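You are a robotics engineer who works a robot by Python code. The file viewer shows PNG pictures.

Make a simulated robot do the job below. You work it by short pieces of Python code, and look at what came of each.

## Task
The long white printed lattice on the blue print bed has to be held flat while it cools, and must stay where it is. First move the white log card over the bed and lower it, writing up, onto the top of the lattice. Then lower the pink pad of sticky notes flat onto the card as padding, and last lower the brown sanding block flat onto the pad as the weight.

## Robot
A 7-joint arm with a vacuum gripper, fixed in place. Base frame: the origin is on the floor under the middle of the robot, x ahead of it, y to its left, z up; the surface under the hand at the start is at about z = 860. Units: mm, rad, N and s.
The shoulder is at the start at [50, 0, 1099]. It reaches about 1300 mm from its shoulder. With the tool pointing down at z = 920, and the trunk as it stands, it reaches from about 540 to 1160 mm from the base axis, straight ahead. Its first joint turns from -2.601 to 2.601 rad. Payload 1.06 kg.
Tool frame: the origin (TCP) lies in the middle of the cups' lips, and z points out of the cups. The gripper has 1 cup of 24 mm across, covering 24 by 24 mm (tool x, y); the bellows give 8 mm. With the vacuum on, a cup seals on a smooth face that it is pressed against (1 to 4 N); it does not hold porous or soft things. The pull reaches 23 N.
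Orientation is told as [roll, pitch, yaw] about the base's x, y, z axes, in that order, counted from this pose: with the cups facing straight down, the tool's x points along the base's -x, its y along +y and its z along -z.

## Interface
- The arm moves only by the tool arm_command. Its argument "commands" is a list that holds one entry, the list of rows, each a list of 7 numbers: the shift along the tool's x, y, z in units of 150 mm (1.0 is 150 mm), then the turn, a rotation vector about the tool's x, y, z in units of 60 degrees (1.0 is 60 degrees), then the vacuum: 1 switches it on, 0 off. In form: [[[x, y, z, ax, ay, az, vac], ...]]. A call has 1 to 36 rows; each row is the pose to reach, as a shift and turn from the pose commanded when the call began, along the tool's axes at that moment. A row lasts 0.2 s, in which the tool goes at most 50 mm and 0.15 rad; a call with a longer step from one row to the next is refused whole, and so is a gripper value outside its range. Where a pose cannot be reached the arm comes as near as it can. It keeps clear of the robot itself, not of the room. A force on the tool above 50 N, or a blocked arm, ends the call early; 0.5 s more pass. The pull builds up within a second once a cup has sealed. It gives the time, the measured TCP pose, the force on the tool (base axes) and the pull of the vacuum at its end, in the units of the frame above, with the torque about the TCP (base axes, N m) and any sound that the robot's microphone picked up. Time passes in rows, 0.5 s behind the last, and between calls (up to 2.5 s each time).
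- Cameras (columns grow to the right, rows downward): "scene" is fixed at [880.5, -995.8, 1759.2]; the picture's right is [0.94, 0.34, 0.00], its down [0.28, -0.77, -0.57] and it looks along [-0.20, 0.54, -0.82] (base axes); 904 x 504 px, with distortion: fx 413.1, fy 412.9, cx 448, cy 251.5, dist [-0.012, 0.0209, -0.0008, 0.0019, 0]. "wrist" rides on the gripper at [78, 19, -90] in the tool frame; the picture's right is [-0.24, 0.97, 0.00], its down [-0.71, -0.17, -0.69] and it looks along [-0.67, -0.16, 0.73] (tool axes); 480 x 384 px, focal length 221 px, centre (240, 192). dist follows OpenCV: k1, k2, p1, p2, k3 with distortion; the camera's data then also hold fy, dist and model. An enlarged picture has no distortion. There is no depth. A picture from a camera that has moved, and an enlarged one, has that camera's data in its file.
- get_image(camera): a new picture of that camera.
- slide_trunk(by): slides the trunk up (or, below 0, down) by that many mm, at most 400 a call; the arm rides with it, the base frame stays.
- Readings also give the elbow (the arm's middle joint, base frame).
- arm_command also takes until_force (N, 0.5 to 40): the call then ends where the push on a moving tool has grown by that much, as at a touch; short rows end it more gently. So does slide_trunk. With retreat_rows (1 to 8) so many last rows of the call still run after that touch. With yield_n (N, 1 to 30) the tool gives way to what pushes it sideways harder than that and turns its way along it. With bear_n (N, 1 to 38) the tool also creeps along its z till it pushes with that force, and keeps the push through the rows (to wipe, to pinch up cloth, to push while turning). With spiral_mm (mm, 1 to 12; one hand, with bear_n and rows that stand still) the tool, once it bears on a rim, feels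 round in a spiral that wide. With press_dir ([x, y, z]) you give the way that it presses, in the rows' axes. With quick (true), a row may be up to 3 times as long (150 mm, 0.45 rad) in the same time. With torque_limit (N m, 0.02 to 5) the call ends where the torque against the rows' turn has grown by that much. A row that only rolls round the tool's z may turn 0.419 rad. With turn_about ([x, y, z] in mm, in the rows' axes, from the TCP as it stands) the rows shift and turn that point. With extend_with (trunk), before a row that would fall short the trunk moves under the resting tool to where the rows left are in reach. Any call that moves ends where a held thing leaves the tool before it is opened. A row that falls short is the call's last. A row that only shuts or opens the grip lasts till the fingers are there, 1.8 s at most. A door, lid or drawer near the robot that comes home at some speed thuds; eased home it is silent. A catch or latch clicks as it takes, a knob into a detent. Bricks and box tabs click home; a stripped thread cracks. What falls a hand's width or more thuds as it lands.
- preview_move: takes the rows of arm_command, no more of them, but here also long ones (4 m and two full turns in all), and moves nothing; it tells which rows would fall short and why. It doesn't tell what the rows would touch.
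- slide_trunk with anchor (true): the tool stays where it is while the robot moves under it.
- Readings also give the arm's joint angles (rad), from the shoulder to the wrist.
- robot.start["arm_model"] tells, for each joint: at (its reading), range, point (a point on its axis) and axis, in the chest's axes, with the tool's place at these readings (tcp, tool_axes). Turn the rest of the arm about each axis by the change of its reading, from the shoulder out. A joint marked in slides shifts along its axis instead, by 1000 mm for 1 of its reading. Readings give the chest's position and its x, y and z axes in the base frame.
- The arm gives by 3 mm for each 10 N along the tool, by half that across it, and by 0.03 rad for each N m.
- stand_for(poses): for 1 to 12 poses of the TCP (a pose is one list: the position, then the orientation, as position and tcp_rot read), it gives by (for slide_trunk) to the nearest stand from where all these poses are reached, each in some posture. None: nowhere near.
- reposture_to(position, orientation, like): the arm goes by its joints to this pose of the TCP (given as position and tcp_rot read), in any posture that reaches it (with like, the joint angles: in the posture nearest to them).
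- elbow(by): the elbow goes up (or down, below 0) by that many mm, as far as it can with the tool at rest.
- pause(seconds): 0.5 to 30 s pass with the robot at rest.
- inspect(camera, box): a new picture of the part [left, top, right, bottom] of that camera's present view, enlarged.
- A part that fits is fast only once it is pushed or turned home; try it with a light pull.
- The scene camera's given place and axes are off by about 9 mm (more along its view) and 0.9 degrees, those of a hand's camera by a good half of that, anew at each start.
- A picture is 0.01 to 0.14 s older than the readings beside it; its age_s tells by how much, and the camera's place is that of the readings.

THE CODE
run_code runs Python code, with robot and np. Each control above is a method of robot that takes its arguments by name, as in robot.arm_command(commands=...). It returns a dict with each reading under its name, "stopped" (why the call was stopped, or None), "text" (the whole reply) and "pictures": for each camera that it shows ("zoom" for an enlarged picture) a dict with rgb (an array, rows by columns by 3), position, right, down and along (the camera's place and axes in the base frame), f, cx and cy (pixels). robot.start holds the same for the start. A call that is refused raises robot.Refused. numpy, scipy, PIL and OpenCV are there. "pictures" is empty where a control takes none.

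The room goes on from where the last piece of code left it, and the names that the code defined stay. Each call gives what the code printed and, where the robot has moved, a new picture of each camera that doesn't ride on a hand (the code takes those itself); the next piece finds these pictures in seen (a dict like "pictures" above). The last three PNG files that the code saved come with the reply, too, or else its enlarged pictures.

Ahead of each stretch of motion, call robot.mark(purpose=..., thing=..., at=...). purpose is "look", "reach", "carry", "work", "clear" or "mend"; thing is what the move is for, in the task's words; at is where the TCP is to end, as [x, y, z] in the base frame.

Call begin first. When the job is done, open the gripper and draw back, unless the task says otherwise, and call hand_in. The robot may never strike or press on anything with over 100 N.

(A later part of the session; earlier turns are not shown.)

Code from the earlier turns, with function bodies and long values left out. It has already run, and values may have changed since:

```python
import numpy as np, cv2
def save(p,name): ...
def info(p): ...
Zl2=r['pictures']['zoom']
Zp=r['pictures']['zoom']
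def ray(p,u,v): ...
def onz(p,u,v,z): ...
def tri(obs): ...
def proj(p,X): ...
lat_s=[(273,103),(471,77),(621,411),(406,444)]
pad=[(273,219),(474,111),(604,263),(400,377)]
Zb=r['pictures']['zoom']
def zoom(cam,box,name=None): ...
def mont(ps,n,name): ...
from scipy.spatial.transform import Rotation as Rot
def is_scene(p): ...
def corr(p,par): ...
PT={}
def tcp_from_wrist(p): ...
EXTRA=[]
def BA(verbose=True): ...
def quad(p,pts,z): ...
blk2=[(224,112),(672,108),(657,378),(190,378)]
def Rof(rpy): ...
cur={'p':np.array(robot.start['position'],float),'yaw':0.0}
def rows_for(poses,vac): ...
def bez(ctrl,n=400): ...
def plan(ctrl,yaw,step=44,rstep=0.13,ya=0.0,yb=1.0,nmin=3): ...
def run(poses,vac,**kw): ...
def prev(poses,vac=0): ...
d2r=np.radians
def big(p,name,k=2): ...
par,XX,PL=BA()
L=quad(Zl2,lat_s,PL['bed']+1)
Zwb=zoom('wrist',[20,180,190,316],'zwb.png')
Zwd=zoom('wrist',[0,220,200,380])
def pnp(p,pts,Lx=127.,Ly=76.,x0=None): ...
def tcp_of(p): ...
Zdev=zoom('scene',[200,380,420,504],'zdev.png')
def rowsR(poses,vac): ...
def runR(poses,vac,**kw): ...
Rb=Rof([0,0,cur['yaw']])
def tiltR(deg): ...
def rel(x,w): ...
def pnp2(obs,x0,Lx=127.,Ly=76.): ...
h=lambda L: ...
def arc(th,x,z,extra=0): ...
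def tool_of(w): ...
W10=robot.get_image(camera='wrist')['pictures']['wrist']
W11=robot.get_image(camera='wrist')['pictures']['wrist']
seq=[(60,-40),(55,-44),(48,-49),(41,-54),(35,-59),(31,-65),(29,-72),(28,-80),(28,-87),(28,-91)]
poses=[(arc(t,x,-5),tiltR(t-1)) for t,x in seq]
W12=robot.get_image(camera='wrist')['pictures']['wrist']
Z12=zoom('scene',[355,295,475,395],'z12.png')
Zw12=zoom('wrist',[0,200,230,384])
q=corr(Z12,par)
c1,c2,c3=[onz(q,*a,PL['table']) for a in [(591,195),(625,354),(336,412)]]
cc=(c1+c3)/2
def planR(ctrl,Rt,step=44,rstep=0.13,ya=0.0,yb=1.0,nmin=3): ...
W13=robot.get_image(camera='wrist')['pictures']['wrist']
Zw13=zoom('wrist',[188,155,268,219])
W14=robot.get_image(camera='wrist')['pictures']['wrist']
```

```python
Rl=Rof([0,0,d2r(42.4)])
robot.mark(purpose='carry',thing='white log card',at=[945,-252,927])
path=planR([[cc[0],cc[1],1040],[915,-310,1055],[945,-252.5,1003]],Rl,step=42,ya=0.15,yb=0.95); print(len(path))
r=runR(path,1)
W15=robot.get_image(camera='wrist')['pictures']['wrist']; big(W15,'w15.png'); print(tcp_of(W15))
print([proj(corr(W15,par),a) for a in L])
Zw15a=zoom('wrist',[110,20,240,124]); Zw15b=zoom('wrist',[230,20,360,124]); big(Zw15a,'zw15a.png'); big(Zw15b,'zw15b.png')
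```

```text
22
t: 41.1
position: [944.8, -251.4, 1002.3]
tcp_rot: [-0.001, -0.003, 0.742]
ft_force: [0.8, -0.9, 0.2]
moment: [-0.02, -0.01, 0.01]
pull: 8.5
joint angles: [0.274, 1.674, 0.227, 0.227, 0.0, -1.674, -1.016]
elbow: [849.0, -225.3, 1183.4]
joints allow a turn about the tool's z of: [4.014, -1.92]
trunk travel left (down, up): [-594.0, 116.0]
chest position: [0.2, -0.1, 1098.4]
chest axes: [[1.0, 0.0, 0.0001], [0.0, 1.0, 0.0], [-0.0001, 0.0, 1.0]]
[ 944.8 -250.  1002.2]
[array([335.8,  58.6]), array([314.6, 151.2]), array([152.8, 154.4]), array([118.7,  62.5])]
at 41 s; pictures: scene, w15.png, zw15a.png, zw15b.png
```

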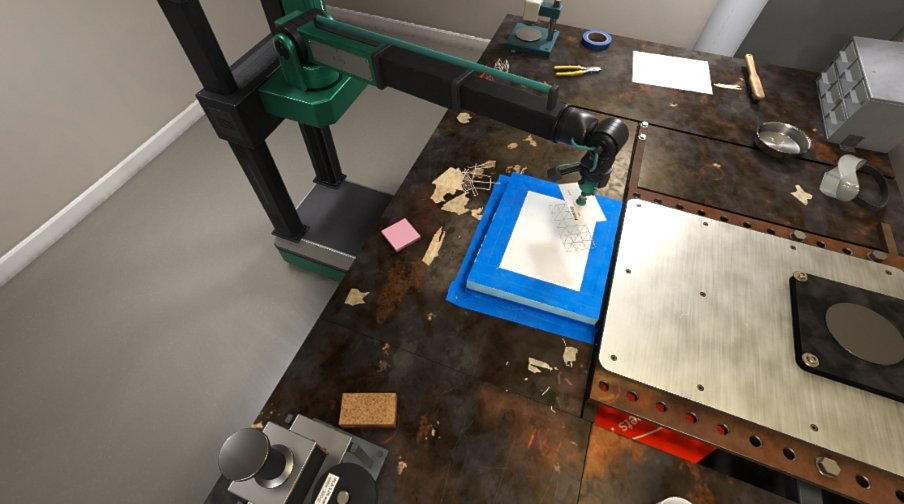

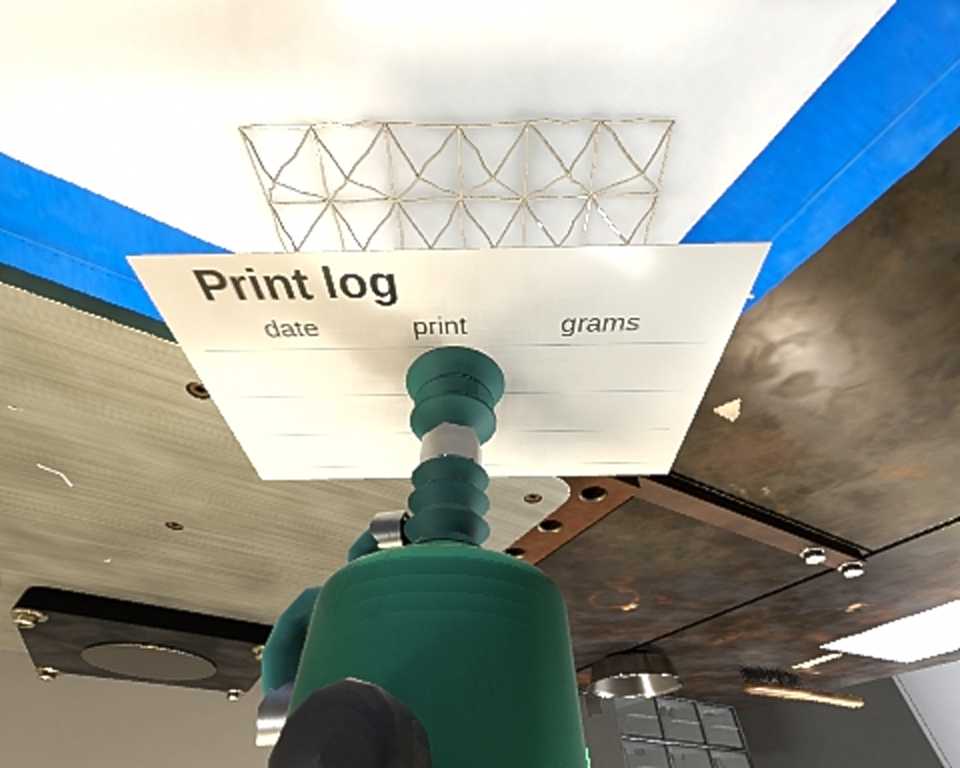

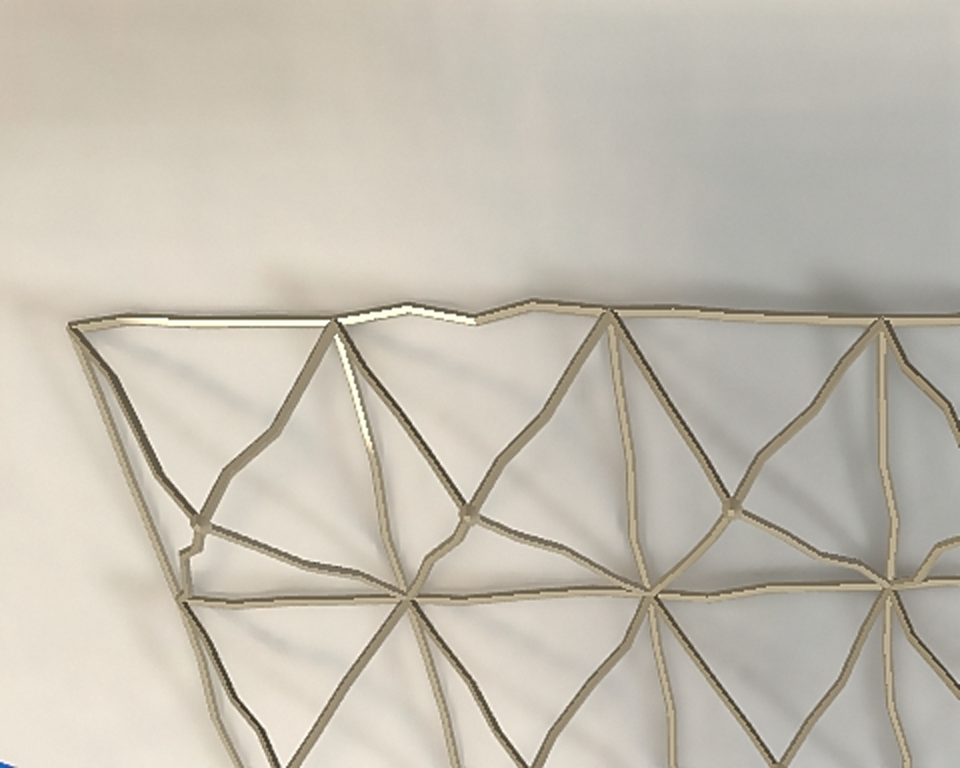

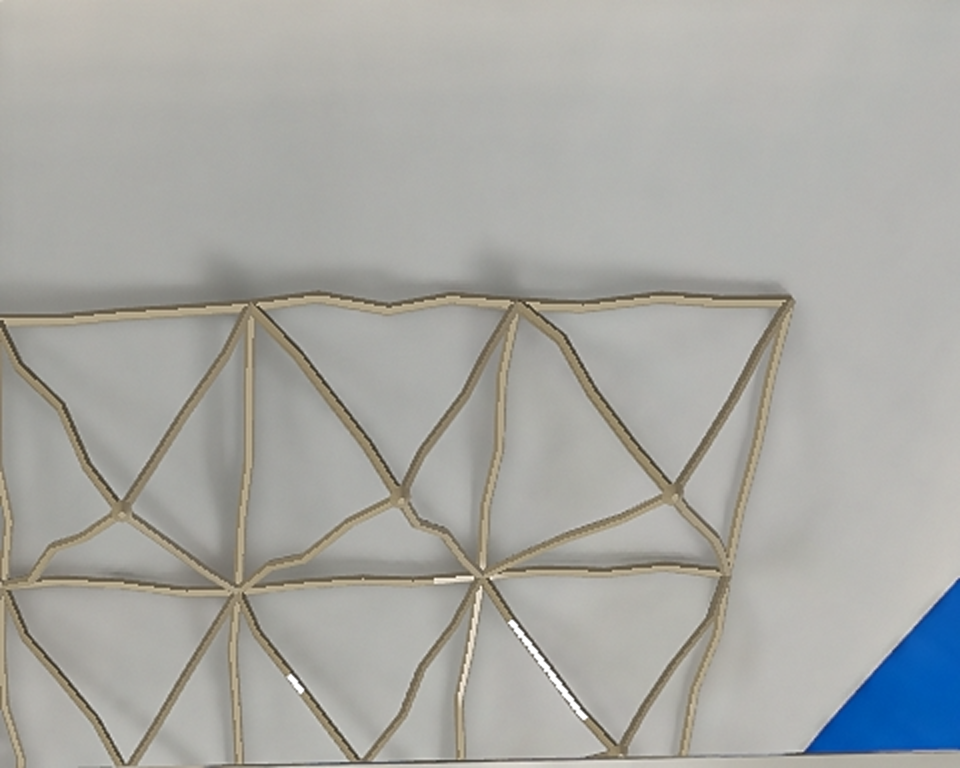

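```python
PT['lat3'][1].append((Zw15a,36,163.5)); PT['lat0'][1].append((Zw15b,395,150.5))
PT['ap3'][1].append((Zw15a,100.5,261.5)); PT['ap0'][1].append((Zw15b,336.5,247))
PT['bolt0'][1].append((W15,852/2,571/2)); PT['bolt1'][1].append((W15,814/2,557/2))
EXTRA[:]=[('table',860.3,0.6)]
par,XX,PL=BA()
L=quad(Zl2,lat_s,PL['bed']+0.7)
x15=pnp2([(W15,h([(127,256),(771,241),(668,474),(262,479)]))],np.array([945,-252,1003,0,0,2.1])); rel(x15,W15); print(np.degrees(x15[3:]))
Z15=zoom('scene',[530,170,630,260],'z15.png'); print(proj(corr(Z15,par),tcp_of(W15)))
```

```text
par [-2.54, -2.44, 11.28, -0.25, 0.07, -1.24, 4.74, -1.26, 6.73, -0.02, 0.41, -0.14] planes {'table': np.float64(860.3), 'bed': np.float64(910.7)} cost 10.499748610792114
lat0 [ 875.4 -205.5  911.3] [[0.3, -1.0], [1.2, -0.8], [-0.9, -0.7]]
lat1 [ 939.7 -167.1  911.5] [[0.2, -0.1], [-0.5, -0.7]]
lat2 [ 999.4 -291.7  927. ] [[0.1, -0.1], [-0.4, -0.6]]
lat3 [ 951.4 -336.8  911.4] [[0.6, 0.1], [-1.4, 0.8], [0.5, -0.5]]
ap0 [ 892.2 -210.   926.8] [[-0.8, -0.6], [0.8, -0.2], [-0.8, 0.3]]
ap1 [ 936.5 -183.5  925.8] [[-0.1, 0.0], [0.3, 0.4]]
ap3 [ 956.2 -319.   926.8] [[-0.6, 0.2], [-0.1, 0.4], [0.0, 0.5]]
pp0 [ 810.1 -172.5  910.7] [[-0.1, 0.0], [0.1, 0.1]]
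pp1 [1002.3 -169.7  910.7] [[0.0, 0.1], [0.1, -0.4]]
pp2 [1001.7 -436.2  910.7] [[-0.1, 0.1], [0.5, -0.3]]
pp3 [ 808.4 -441.7  910.7] [[0.2, -0.2], [-0.8, 0.4]]
bolt0 [1085.6  284.7  884.8] [[0.3, 0.8], [0.1, -1.0], [0.6, 0.5]]
bolt1 [1085.4  219.5  884.9] [[0.2, 0.9], [0.0, -1.3], [0.6, 0.7]]
sheet [1299.3  577.3  860.3] [[0.1, -0.3], [-0.9, -1.1]]
st0 [1173.1  458.9  860.3] [[0.1, -0.6], [-1.4, -0.6]]
st1 [734.5  86.7 860.3] [[-0.3, 0.2], [0.8, 0.6]]
st2 [783.6  69.9 860.3] [[-0.1, 0.4], [1.0, -0.0]]
st3 [749.7 121.1 860.3] [[-0.1, -0.1], [-0.1, 0.5]]
card0 [ 628.  -698.   860.3] [[0.5, 0.1], [-0.3, 0.0]]
card1 [ 734.7 -629.7  860.2] [[-0.7, -0.1], [0.3, 0.2]]
card2 [ 775.7 -693.6  860.3] [[0.5, -0.2], [-0.4, -0.0]]
card3 [ 668.7 -762.   860.3] [[-0.2, 0.2], [0.2, -0.3]]
kn0  [-0.5  1.3]
kn1  [6.  0.6]
c [ 945.6 -251.7  911.4] len [ 75.2 150.3  76.2 151. ] ang [  31.3  -59.5 -148.2  120.1]
centre [ 945.8 -250.8 1004.8] res [-0.2 -0.2 -0.   0.1 -0.1  0.   0.4  0.2]
[[ 945.5 -324.8 1004.1]
 [ 880.7 -215.6 1004.8]
 [ 946.  -176.8 1005.4]
 [1010.9 -285.9 1004.8]]
tcp in card frame [ 1.1  0.5 -2.6] normal [-0.004, -0.009, 1.0] tool axis in card [0.005, -0.008, 1.0] angle 0.576842824615049
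[ -0.5  -0.3 120.7]
[457.6 180.1]
at 41 s; pictures: z15.png
```

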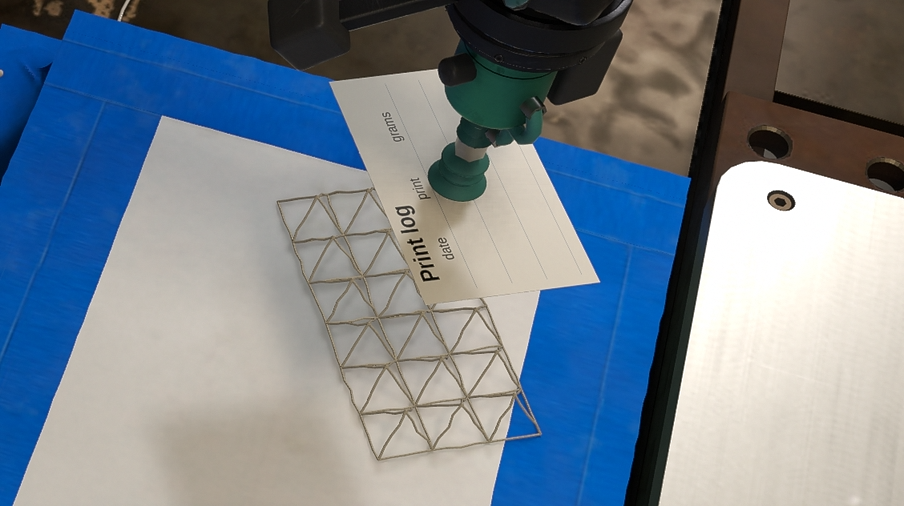

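```python
Lc=np.array([945.0,-252.8])
robot.mark(purpose='carry',thing='white log card',at=[945,-253,926])
r=runR(planR([[*Lc,932]],Rl,step=20),1)
r=runR([([*Lc,z],Rl) for z in (930.5,929,928,927.2,926.4,925.6,924.8,924,923.2)],1,until_force=1.0); cur['R']=Rl; cur['p'][:2]=Lc
W16=robot.get_image(camera='wrist')['pictures']['wrist']; big(W16,'w16.png'); print(tcp_of(W16))
Z16=zoom('scene',[530,180,630,270],'z16.png')
```

```text
t: 42.5
position: [947.1, -251.4, 930.4]
tcp_rot: [-0.001, -0.003, 0.742]
ft_force: [-0.6, -0.5, -0.2]
moment: [-0.01, 0.02, 0.0]
pull: 7.6
joint angles: [0.276, 1.597, 0.225, 0.225, 0.002, -1.595, -1.016]
elbow: [851.2, -225.0, 1121.3]
joints allow a turn about the tool's z of: [4.014, -1.92]
trunk travel left (down, up): [-594.0, 116.0]
chest position: [0.3, -0.1, 1098.4]
chest axes: [[1.0, 0.0, 0.0], [0.0, 1.0, 0.0], [0.0, 0.0, 1.0]]
t: 44.4
position: [946.5, -252.2, 926.0]
tcp_rot: [-0.001, -0.003, 0.742]
ft_force: [0.3, -0.1, -0.1]
moment: [-0.03, 0.05, 0.01]
pull: 8.3
joint angles: [0.276, 1.592, 0.225, 0.225, 0.0, -1.592, -1.016]
elbow: [848.8, -223.2, 1116.9]
joints allow a turn about the tool's z of: [4.014, -1.92]
trunk travel left (down, up): [-594.0, 116.0]
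chest position: [0.2, -0.1, 1098.4]
chest axes: [[1.0, 0.0, 0.0001], [0.0, 1.0, 0.0], [-0.0001, 0.0, 1.0]]
stopped in row 7: the force on the tool changed by as much as was asked; the commanded pose now lies on the row's line, as far along as the tool got
[ 945.6 -250.9  925.8]
at 44 s; pictures: scene, w16.png, z16.png
```

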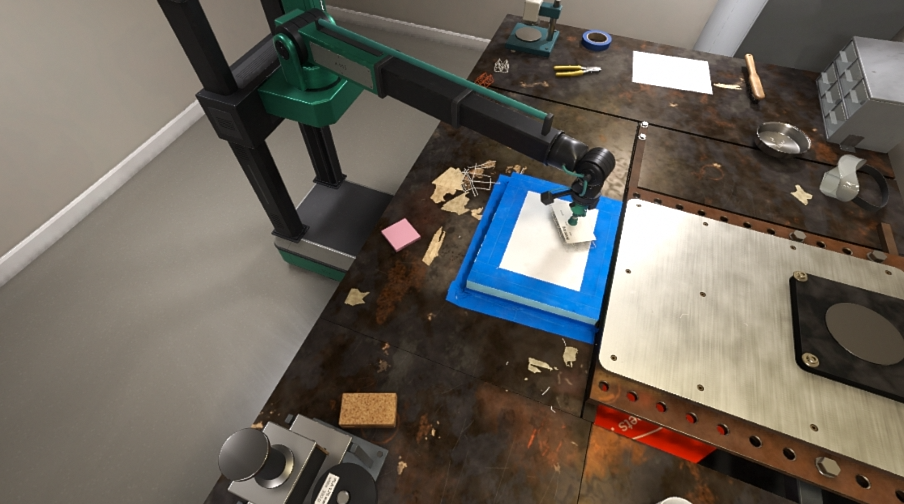

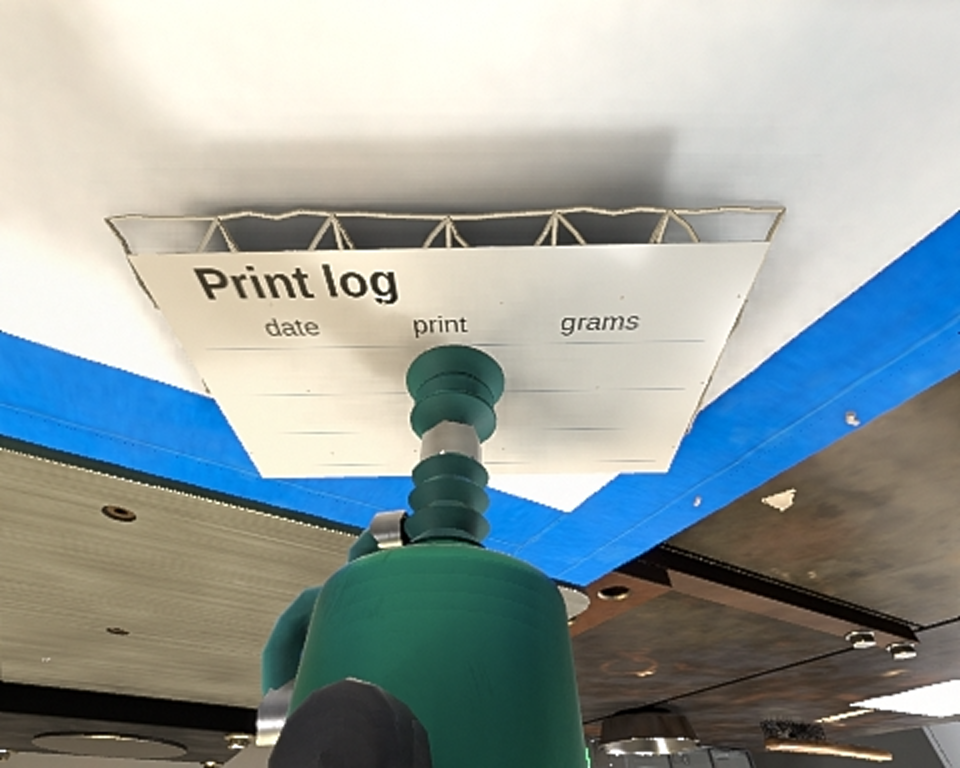

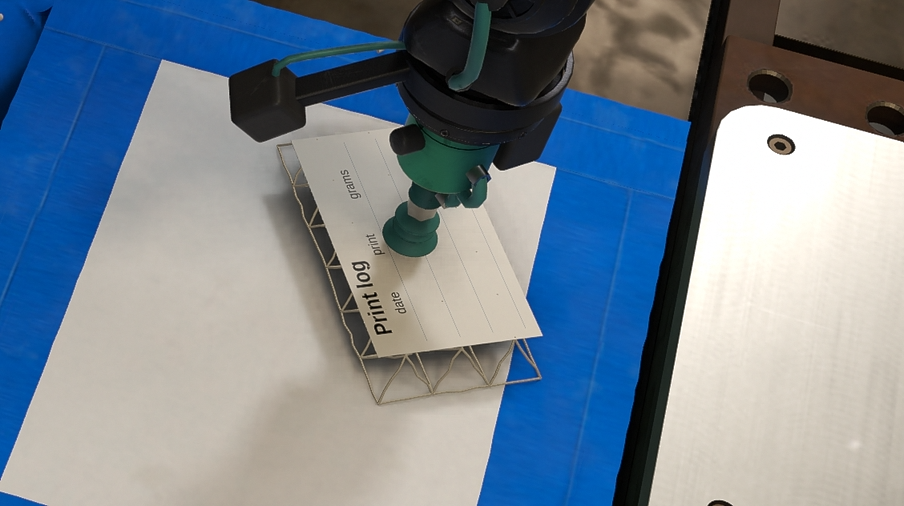

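```python
cur['p'][2]=926.3
P=quad(Zp,pad,PL['table']+10); pc=P.mean(0)
robot.mark(purpose='clear',thing='white log card',at=[945,-253,950])
r=runR([([*Lc,z],Rl) for z in (926.3,926.3,926.3,927,930,938,950)],0)
W17=robot.get_image(camera='wrist')['pictures']['wrist']; big(W17,'w17.png')
# the card must have stayed behind: it then no longer fills this part of the wrist picture
still=np.abs(W17['rgb'][215:232,135:165].astype(float)-W16['rgb'][215:232,135:165]).mean(); print('change',still)
if r['pull']<1 and still>25:
    Rp=Rof([0,0,d2r(27)])
    robot.mark(purpose='reach',thing='pink pad of sticky notes',at=[round(pc[0]),round(pc[1]),868])
    path=planR([[935,-257,1030],[pc[0],pc[1],1040],[pc[0],pc[1],905]],Rp); print(len(path))
    r=runR(path,0)
    W18=robot.get_image(camera='wrist')['pictures']['wrist']; big(W18,'w18.png'); print(tcp_of(W18),[2*proj(corr(W18,par),a) for a in P])
    Z18=zoom('scene',[535,192,611,260],'z18.png')
```

```text
c [ 529.6 -410.1  870.3] len [75.7 75.6 75.4 75.2] ang [  57.3  -32.8 -122.9  147.4]
t: 46.7
position: [945.3, -252.2, 950.3]
tcp_rot: [-0.001, -0.003, 0.742]
ft_force: [-0.5, 0.1, -0.7]
moment: [0.0, -0.01, -0.02]
pull: 0.1
joint angles: [0.276, 1.618, 0.225, 0.225, 0.0, -1.616, -1.016]
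elbow: [849.0, -223.7, 1141.2]
joints allow a turn about the tool's z of: [4.014, -1.92]
trunk travel left (down, up): [-594.0, 116.0]
chest position: [0.3, -0.1, 1098.4]
chest axes: [[1.0, 0.0, 0.0], [0.0, 1.0, 0.0], [0.0, 0.0, 1.0]]
change 125.72287581699347
16
t: 50.4
position: [528.5, -408.2, 904.5]
tcp_rot: [0.0, -0.003, 0.472]
ft_force: [0.1, 0.3, -0.4]
moment: [-0.04, 0.0, 0.01]
pull: 0.0
joint angles: [0.707, 1.567, 0.075, 0.075, 0.003, -1.566, -1.178]
elbow: [454.2, -346.8, 1098.6]
joints allow a turn about the tool's z of: [4.189, -1.745]
trunk travel left (down, up): [-594.0, 116.0]
chest position: [0.2, -0.1, 1098.4]
chest axes: [[1.0, 0.0, 0.0001], [0.0, 1.0, 0.0], [-0.0001, 0.0, 1.0]]
[ 530.2 -408.4  904.2] [array([456.5, 106.5]), array([628.2, 307.5]), array([459.4, 418.7]), array([286.9, 300.5])]
at 50 s; pictures: scene, w17.png, w18.png, z18.png
```

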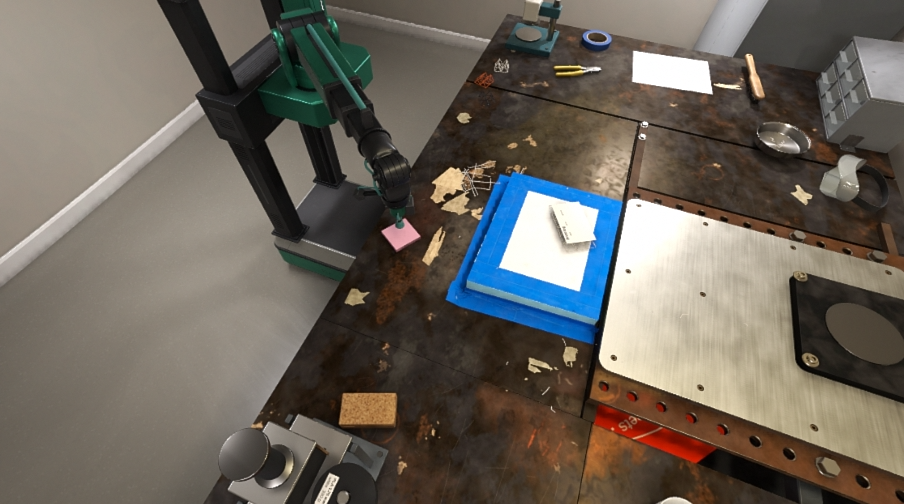

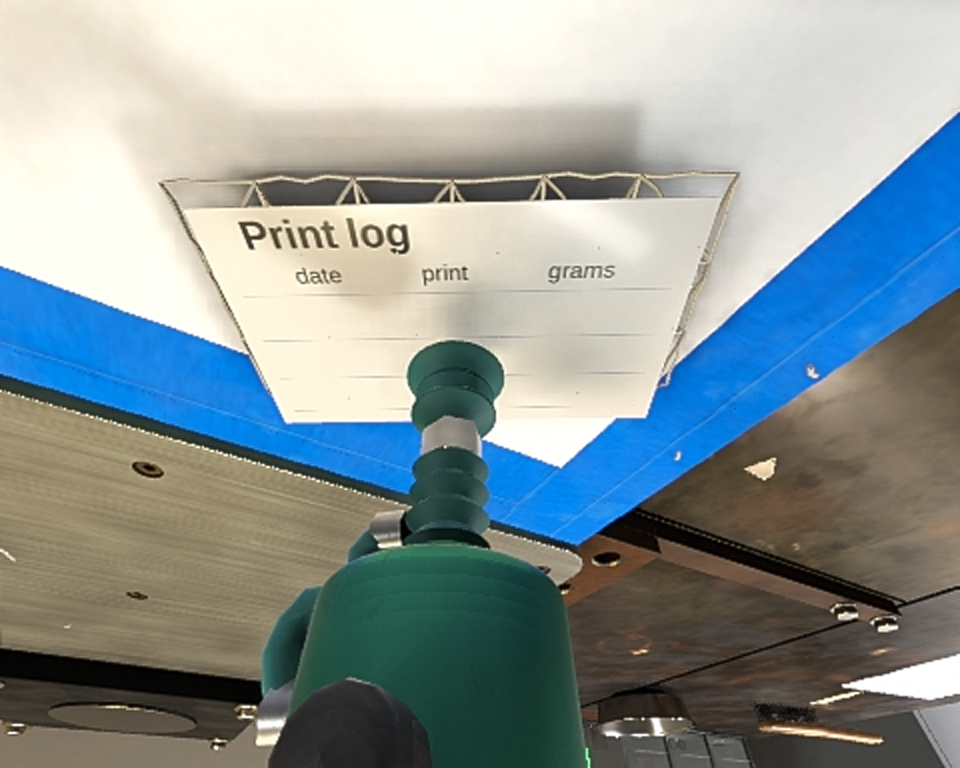

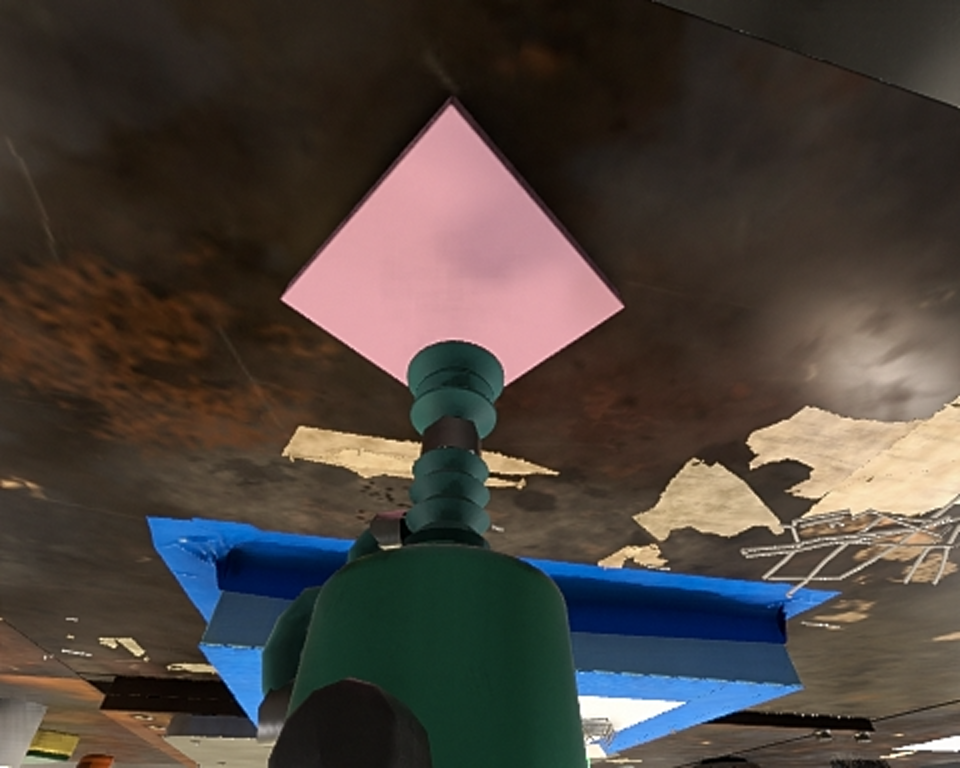

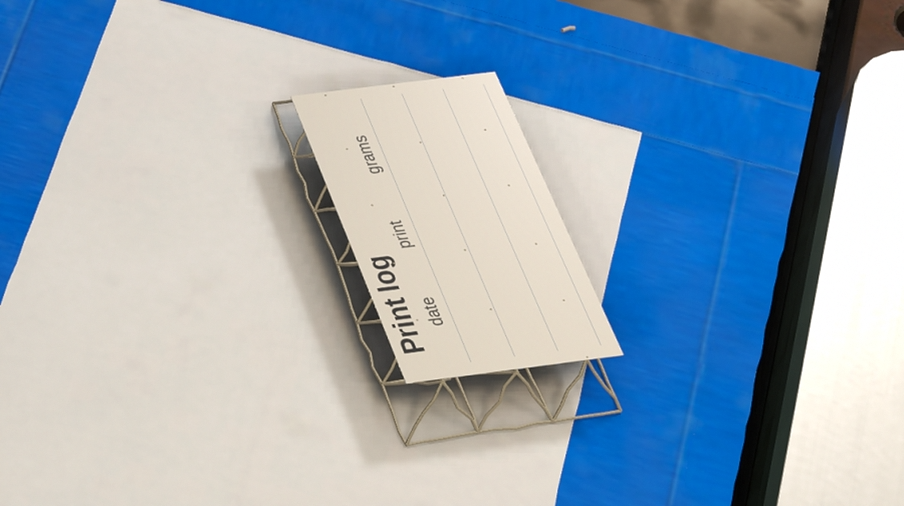

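```python
CardT=quad(Z18,[(291,96),(495,72),(623,355),(406,383)],927.7)
q=corr(W18,par)
for a,b in ((pad[0],(451,104)),(pad[1],(624,307)),(pad[3],(281,299))): print(tri([(corr(Zp,par),*a),(q,b[0]/2,b[1]/2)]))
a,b=onz(q,312,153.5,870.3),onz(q,140.5,149.5,870.3); pw=(a+b)/2; print(pw,np.linalg.norm(a-b)/2**.5,np.degrees(np.arctan2(*(a-b)[1::-1]))-45)
g=cur['p'][:2]+(pw-tcp_of(W18))[:2]; print(g)
robot.mark(purpose='reach',thing='pink pad of sticky notes',at=[round(g[0]),round(g[1]),867])
r=runR(planR([[*g,892],[*g,877]],Rp,step=14),0)
r=runR([([*g,z],Rp) for z in (874.5,872,870.5,869,867.5,866,864.5,863)],0,until_force=3.0); cur['R']=Rp; cur['p'][:2]=g
if r['stopped']:
    r=runR([(cur['p'],Rp)]*3,1)
W19=robot.get_image(camera='wrist')['pictures']['wrist']; big(W19,'w19.png'); print(tcp_of(W19))
```

```text
c [ 945.3 -251.3  927.7] len [ 75.7 126.6  75.7 126.7] ang [  30.3  -59.6 -149.6  120.4]
(array([ 477.5, -422.5,  871.1]), [0.5, 0.5])
(array([ 518.5, -358.8,  870.7]), [0.6, 0.6])
(array([ 540.7, -463.1,  871. ]), [0.7, 0.7])
[ 529.6 -411.5  870.3] 75.5985895470773 56.98178181542785
[ 528.9 -413.3]
t: 51.4
position: [528.5, -414.1, 877.1]
tcp_rot: [0.0, -0.003, 0.472]
ft_force: [0.6, 0.0, 0.1]
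moment: [0.0, -0.01, 0.03]
pull: 0.0
joint angles: [0.712, 1.525, 0.077, 0.077, 0.003, -1.524, -1.185]
elbow: [452.9, -347.2, 1075.5]
joints allow a turn about the tool's z of: [4.189, -1.745]
trunk travel left (down, up): [-594.0, 116.0]
chest position: [0.2, -0.1, 1098.4]
chest axes: [[1.0, 0.0, 0.0001], [0.0, 1.0, 0.0], [-0.0001, 0.0, 1.0]]
t: 53.5
position: [529.3, -413.4, 866.9]
tcp_rot: [0.0, -0.003, 0.472]
ft_force: [-0.5, 0.6, 2.2]
moment: [0.01, 0.0, 0.0]
pull: 0.1
joint angles: [0.714, 1.508, 0.077, 0.077, 0.003, -1.506, -1.185]
elbow: [453.1, -348.3, 1066.9]
joints allow a turn about the tool's z of: [4.189, -1.745]
trunk travel left (down, up): [-594.0, 116.0]
chest position: [0.1, -0.0, 1098.4]
chest axes: [[1.0, 0.0, 0.0002], [0.0, 1.0, -0.0001], [-0.0002, 0.0001, 1.0]]
stopped in row 8: the force on the tool changed by as much as was asked; the commanded pose now lies on the row's line, as far along as the tool got
t: 54.7
position: [529.3, -413.4, 866.5]
tcp_rot: [0.0, -0.003, 0.472]
ft_force: [0.8, -0.6, 2.4]
mean force: [0.26, -0.21, 2.32]
moment: [0.0, -0.02, -0.03]
pull: 22.7
joint angles: [0.714, 1.508, 0.077, 0.077, 0.003, -1.504, -1.185]
elbow: [453.4, -347.4, 1065.9]
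joints allow a turn about the tool's z of: [4.189, -1.745]
trunk travel left (down, up): [-594.0, 116.0]
chest position: [0.2, -0.0, 1098.4]
chest axes: [[1.0, 0.0, 0.0001], [0.0, 1.0, -0.0001], [-0.0001, 0.0001, 1.0]]
[ 528.3 -412.8  865.9]
at 55 s; pictures: scene, w19.png
```

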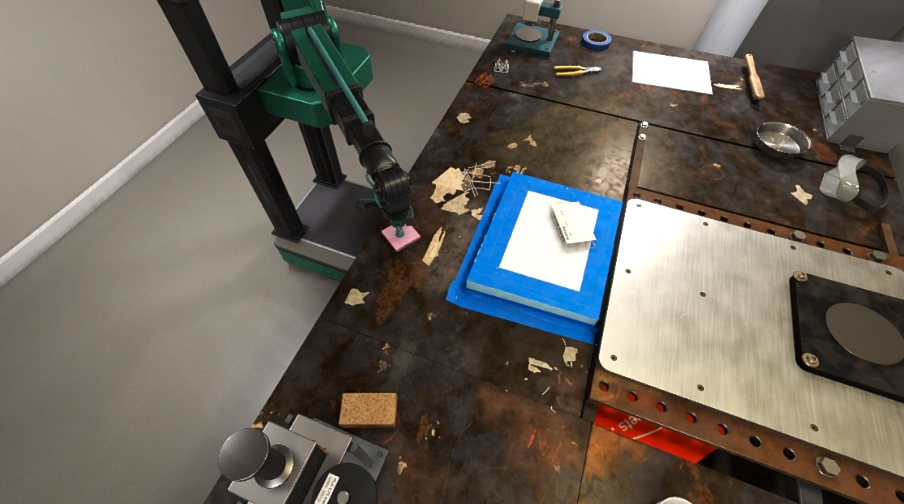

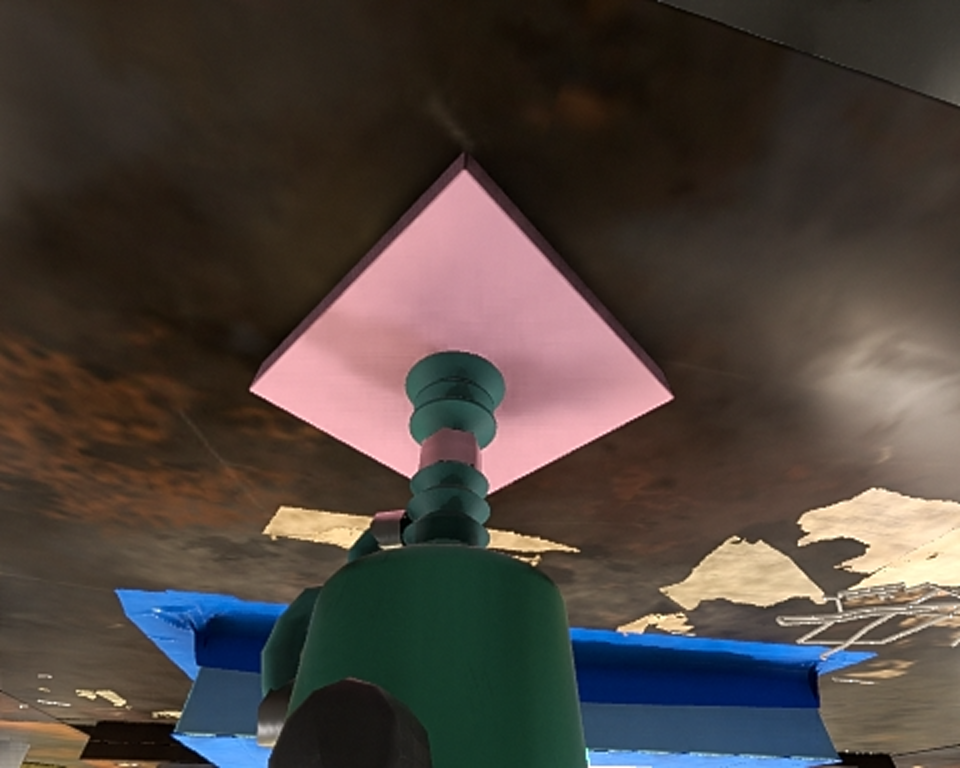

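```python
q=corr(W19,par); a,b=onz(q,674/2,398/2,870),onz(q,249/2,389/2,870); off=((a+b)/2-tcp_of(W19)); off[2]=0
off=Rot.from_euler('z',d2r(-26.7)).apply(off); g=np.array([945.5,-251.4])-off[:2]-[0,0.8]; print(off,g)
Rp2=Rof([0,0,d2r(0.3)])
robot.mark(purpose='carry',thing='pink pad of sticky notes',at=[round(g[0]),round(g[1]),936])
path=planR([[*cur['p'][:2],1030],[g[0]-15,g[1]-6,1050],[*g,956]],Rp2,step=42,ya=0.15,yb=0.9); print(len(path))
r=runR(path,1)
W20=robot.get_image(camera='wrist')['pictures']['wrist']; big(W20,'w20.png'); print(tcp_of(W20))
Z20=zoom('scene',[535,192,611,260],'z20.png')
```

```text
[0.9 0.7 0. ] [ 944.6 -252.9]
17
t: 58.5
position: [945.1, -253.9, 954.2]
tcp_rot: [0.0, -0.003, 0.007]
ft_force: [0.5, 0.5, -0.2]
moment: [-0.02, 0.03, 0.01]
pull: 23.1
joint angles: [0.276, 1.623, 0.225, 0.225, 0.002, -1.621, -0.281]
elbow: [851.0, -227.9, 1141.0]
joints allow a turn about the tool's z of: [3.142, -2.618]
trunk travel left (down, up): [-594.0, 116.0]
chest position: [0.3, -0.0, 1098.4]
chest axes: [[1.0, 0.0, 0.0], [0.0, 1.0, 0.0], [0.0, 0.0, 1.0]]
[ 945.9 -252.   955. ]
at 59 s; pictures: scene, w20.png, z20.png
```

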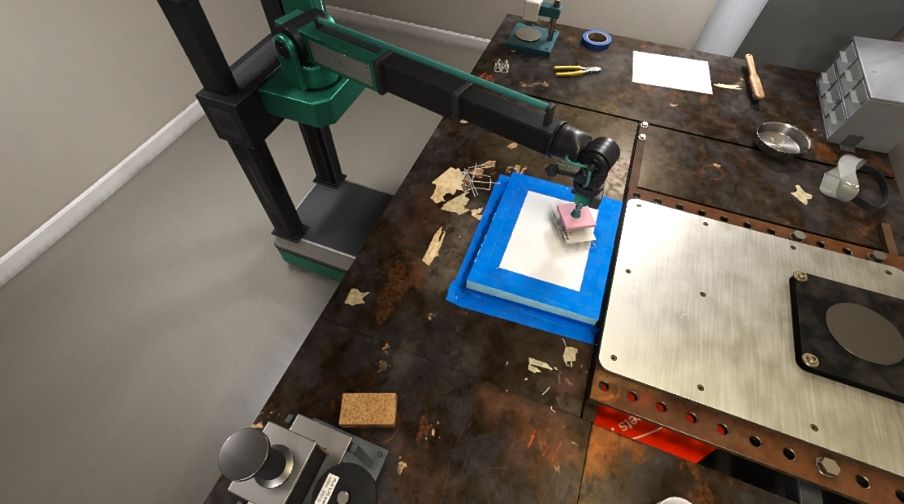

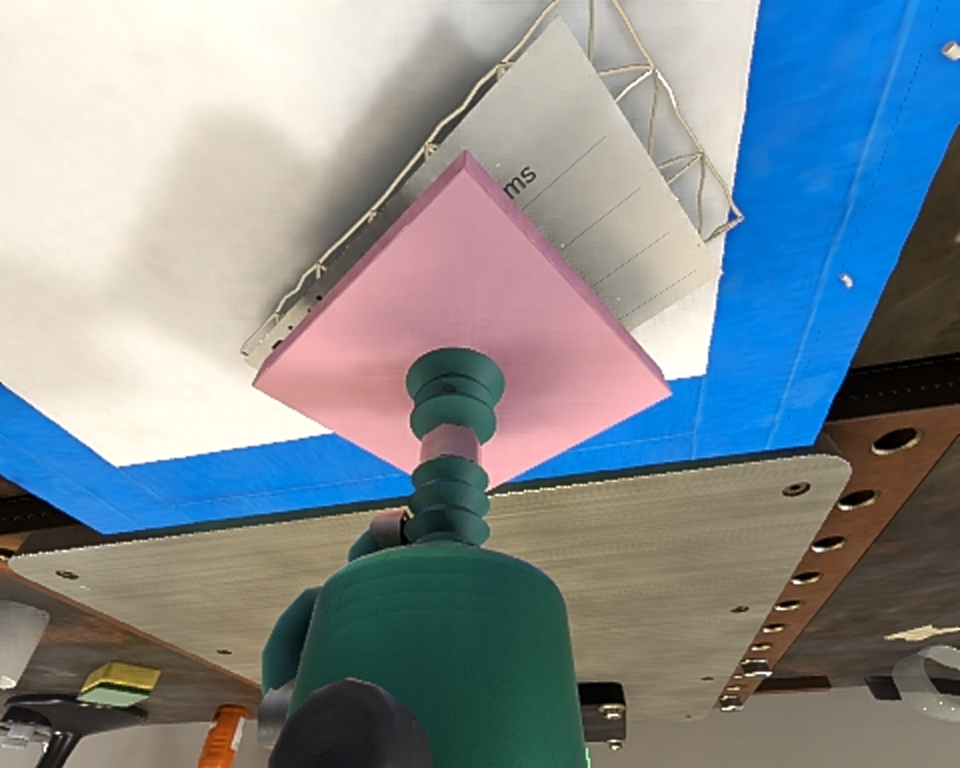

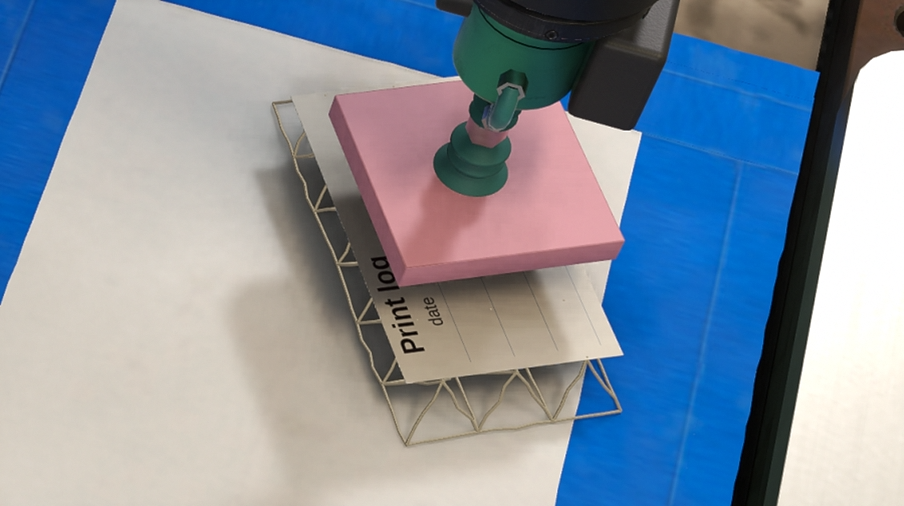

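```python
q=corr(Z20,par); ps=(onz(q,335,95,957.6)+onz(q,624,240,957.6))/2
q=corr(W20,par); pw=(onz(q,672/2,394/2,957.6)+onz(q,251/2,385/2,957.6))/2; cw_=(onz(q,244/2,360/2,927.7)+onz(q,721/2,272/2,927.7))/2
print(ps,pw,cw_)
e=((CardT.mean(0)-ps)+(cw_-pw))[:2]/2; print(e); g=g+np.clip(e,-3,3)
robot.mark(purpose='carry',thing='pink pad of sticky notes',at=[round(g[0]),round(g[1]),936])
r=runR([([*g,z],Rp2) for z in (952,947.5,943.5,940.5,938.8,937.6,936.8,936,935.2,934.4,933.6,932.8)],1,until_force=1.2); cur['R']=Rp2; cur['p'][:2]=g
W21=robot.get_image(camera='wrist')['pictures']['wrist']; big(W21,'w21.png'); print(tcp_of(W21))
Z21=zoom('scene',[535,192,611,260],'z21.png')
```

```text
[ 945.9 -251.2  957.6] [ 946.9 -251.3  957.6] [ 946.1 -251.8  927.7]
[-0.7 -0.3]
t: 60.8
position: [944.4, -252.3, 935.4]
tcp_rot: [0.0, -0.003, 0.007]
ft_force: [0.3, 0.3, 0.3]
moment: [-0.01, -0.03, -0.02]
pull: 22.5
joint angles: [0.276, 1.602, 0.225, 0.225, 0.002, -1.6, -0.283]
elbow: [849.0, -226.9, 1125.8]
joints allow a turn about the tool's z of: [3.142, -2.618]
trunk travel left (down, up): [-594.0, 116.0]
chest position: [0.2, -0.1, 1098.4]
chest axes: [[1.0, 0.0, 0.0001], [0.0, 1.0, 0.0], [-0.0001, 0.0, 1.0]]
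stopped in row 9: the force on the tool changed by as much as was asked; the commanded pose now lies on the row's line, as far along as the tool got
[ 944.1 -252.3  935. ]
at 61 s; pictures: scene, w21.png, z21.png
```

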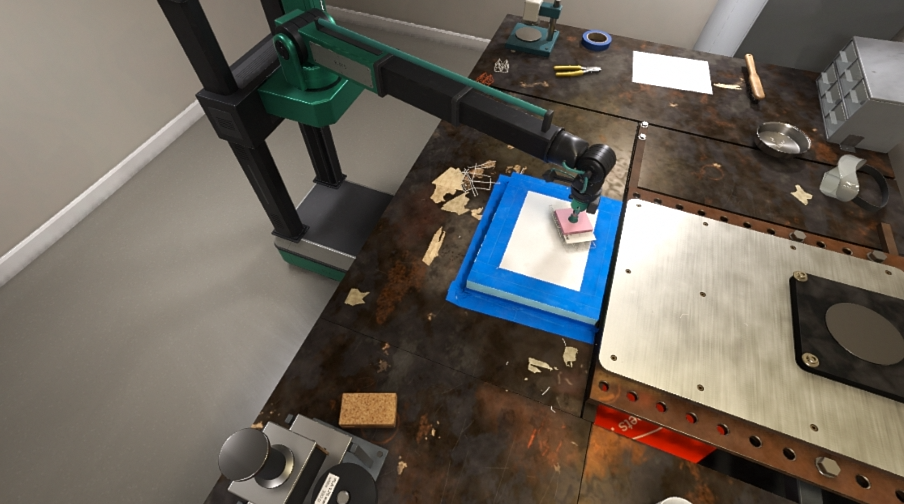

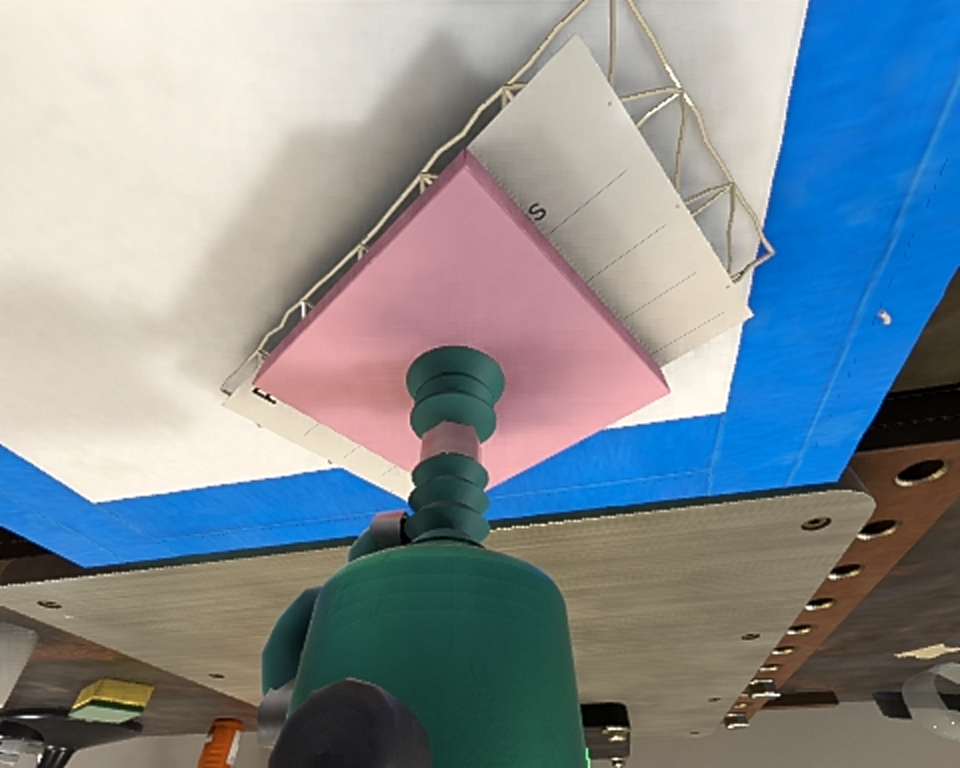

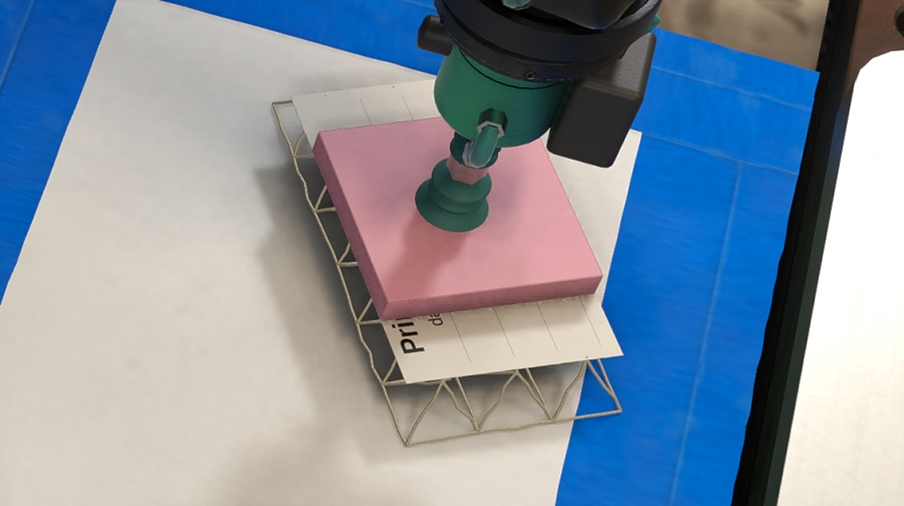

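```python
cs=lambda p:corr(p,par)
print('leg top',tri([(cs(Zdev),368,158),(cs(W12),35/2,700/2),(cs(W11),205/2,378/2)]))
print('spool',tri([(cs(Zdev),585,485),(cs(W11),238/2,590/2),(cs(W10),140/2,655/2)]))
print('base corner',onz(cs(Zdev),772,286,866),onz(cs(Zdev),466,155,866),'leg base',onz(cs(Zdev),700,345,866))
for z in (1020,1040,1060): print(z,onz(cs(Zdev),623,236,z),onz(cs(Zdev),405,139,z),onz(cs(Zdev),645,265,z))
for z in (1080,1120,1160): print(z,'box',onz(cs(Zdev),478,254,z),'spool edge',onz(cs(Zdev),650,345,z))
print('block top corners',tri([(cs(Zb),224,113),(cs(Zwb),39,143)]),tri([(cs(Zb),670,110),(cs(Zwb),432,177)]),tri([(cs(Zb),655,374),(cs(Zwb),433,269)]),tri([(cs(Zb),192,374),(cs(Zwb),116,246)]))
for z in (885,888,890): B=quad(Zb,blk2,z)
big(Zw12,'zw12.png'); big(Zwd,'zwd.png')
```

```text
leg top (array([ 586.6, -932.7, 1043.6]), [0.7, 1.1, 0.5])
spool (array([ 731.8, -999.2, 1085.6]), [0.5, 2.4, 2.7])
base corner [ 727.9 -898.5  866. ] [ 559.7 -899.9  866. ] leg base [ 707.4 -933.7  866. ]
1020 [ 689.7 -919.3 1020. ] [ 587.7 -919.  1020. ] [ 703.  -925.6 1020. ]
1040 [ 694.8 -921.2 1040. ] [ 595.6 -920.9 1040. ] [ 707.7 -927.4 1040. ]
1060 [ 699.8 -923.1 1060. ] [ 603.5 -922.8 1060. ] [ 712.4 -929.1 1060. ]
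1080 box [ 658.4 -949.6 1080. ] spool edge [ 731.3 -953.4 1080. ]
1120 box [ 671.3 -952.  1120. ] spool edge [ 739.9 -955.5 1120. ]
1160 box [ 684.2 -954.3 1160. ] spool edge [ 748.5 -957.7 1160. ]
block top corners (array([ 598.7, -838.9,  888.3]), [0.4, 0.4]) (array([ 699.3, -798.5,  887.8]), [0.2, 0.2]) (array([ 721.1, -855.2,  887.3]), [0.7, 0.7]) (array([ 620.7, -894.4,  887.9]), [0.1, 0.1])
c [ 659.5 -846.4  885. ] len [109.7  62.5 109.7  61.4] ang [  21.8  -68.  -158.7  111.9]
c [ 660.3 -846.9  888. ] len [109.3  62.3 109.3  61.2] ang [  21.8  -68.  -158.7  111.9]
c [ 660.8 -847.2  890. ] len [109.   62.1 109.   61.1] ang [  21.8  -68.  -158.7  111.9]
at 61 s; pictures: zw12.png, zwd.png
```

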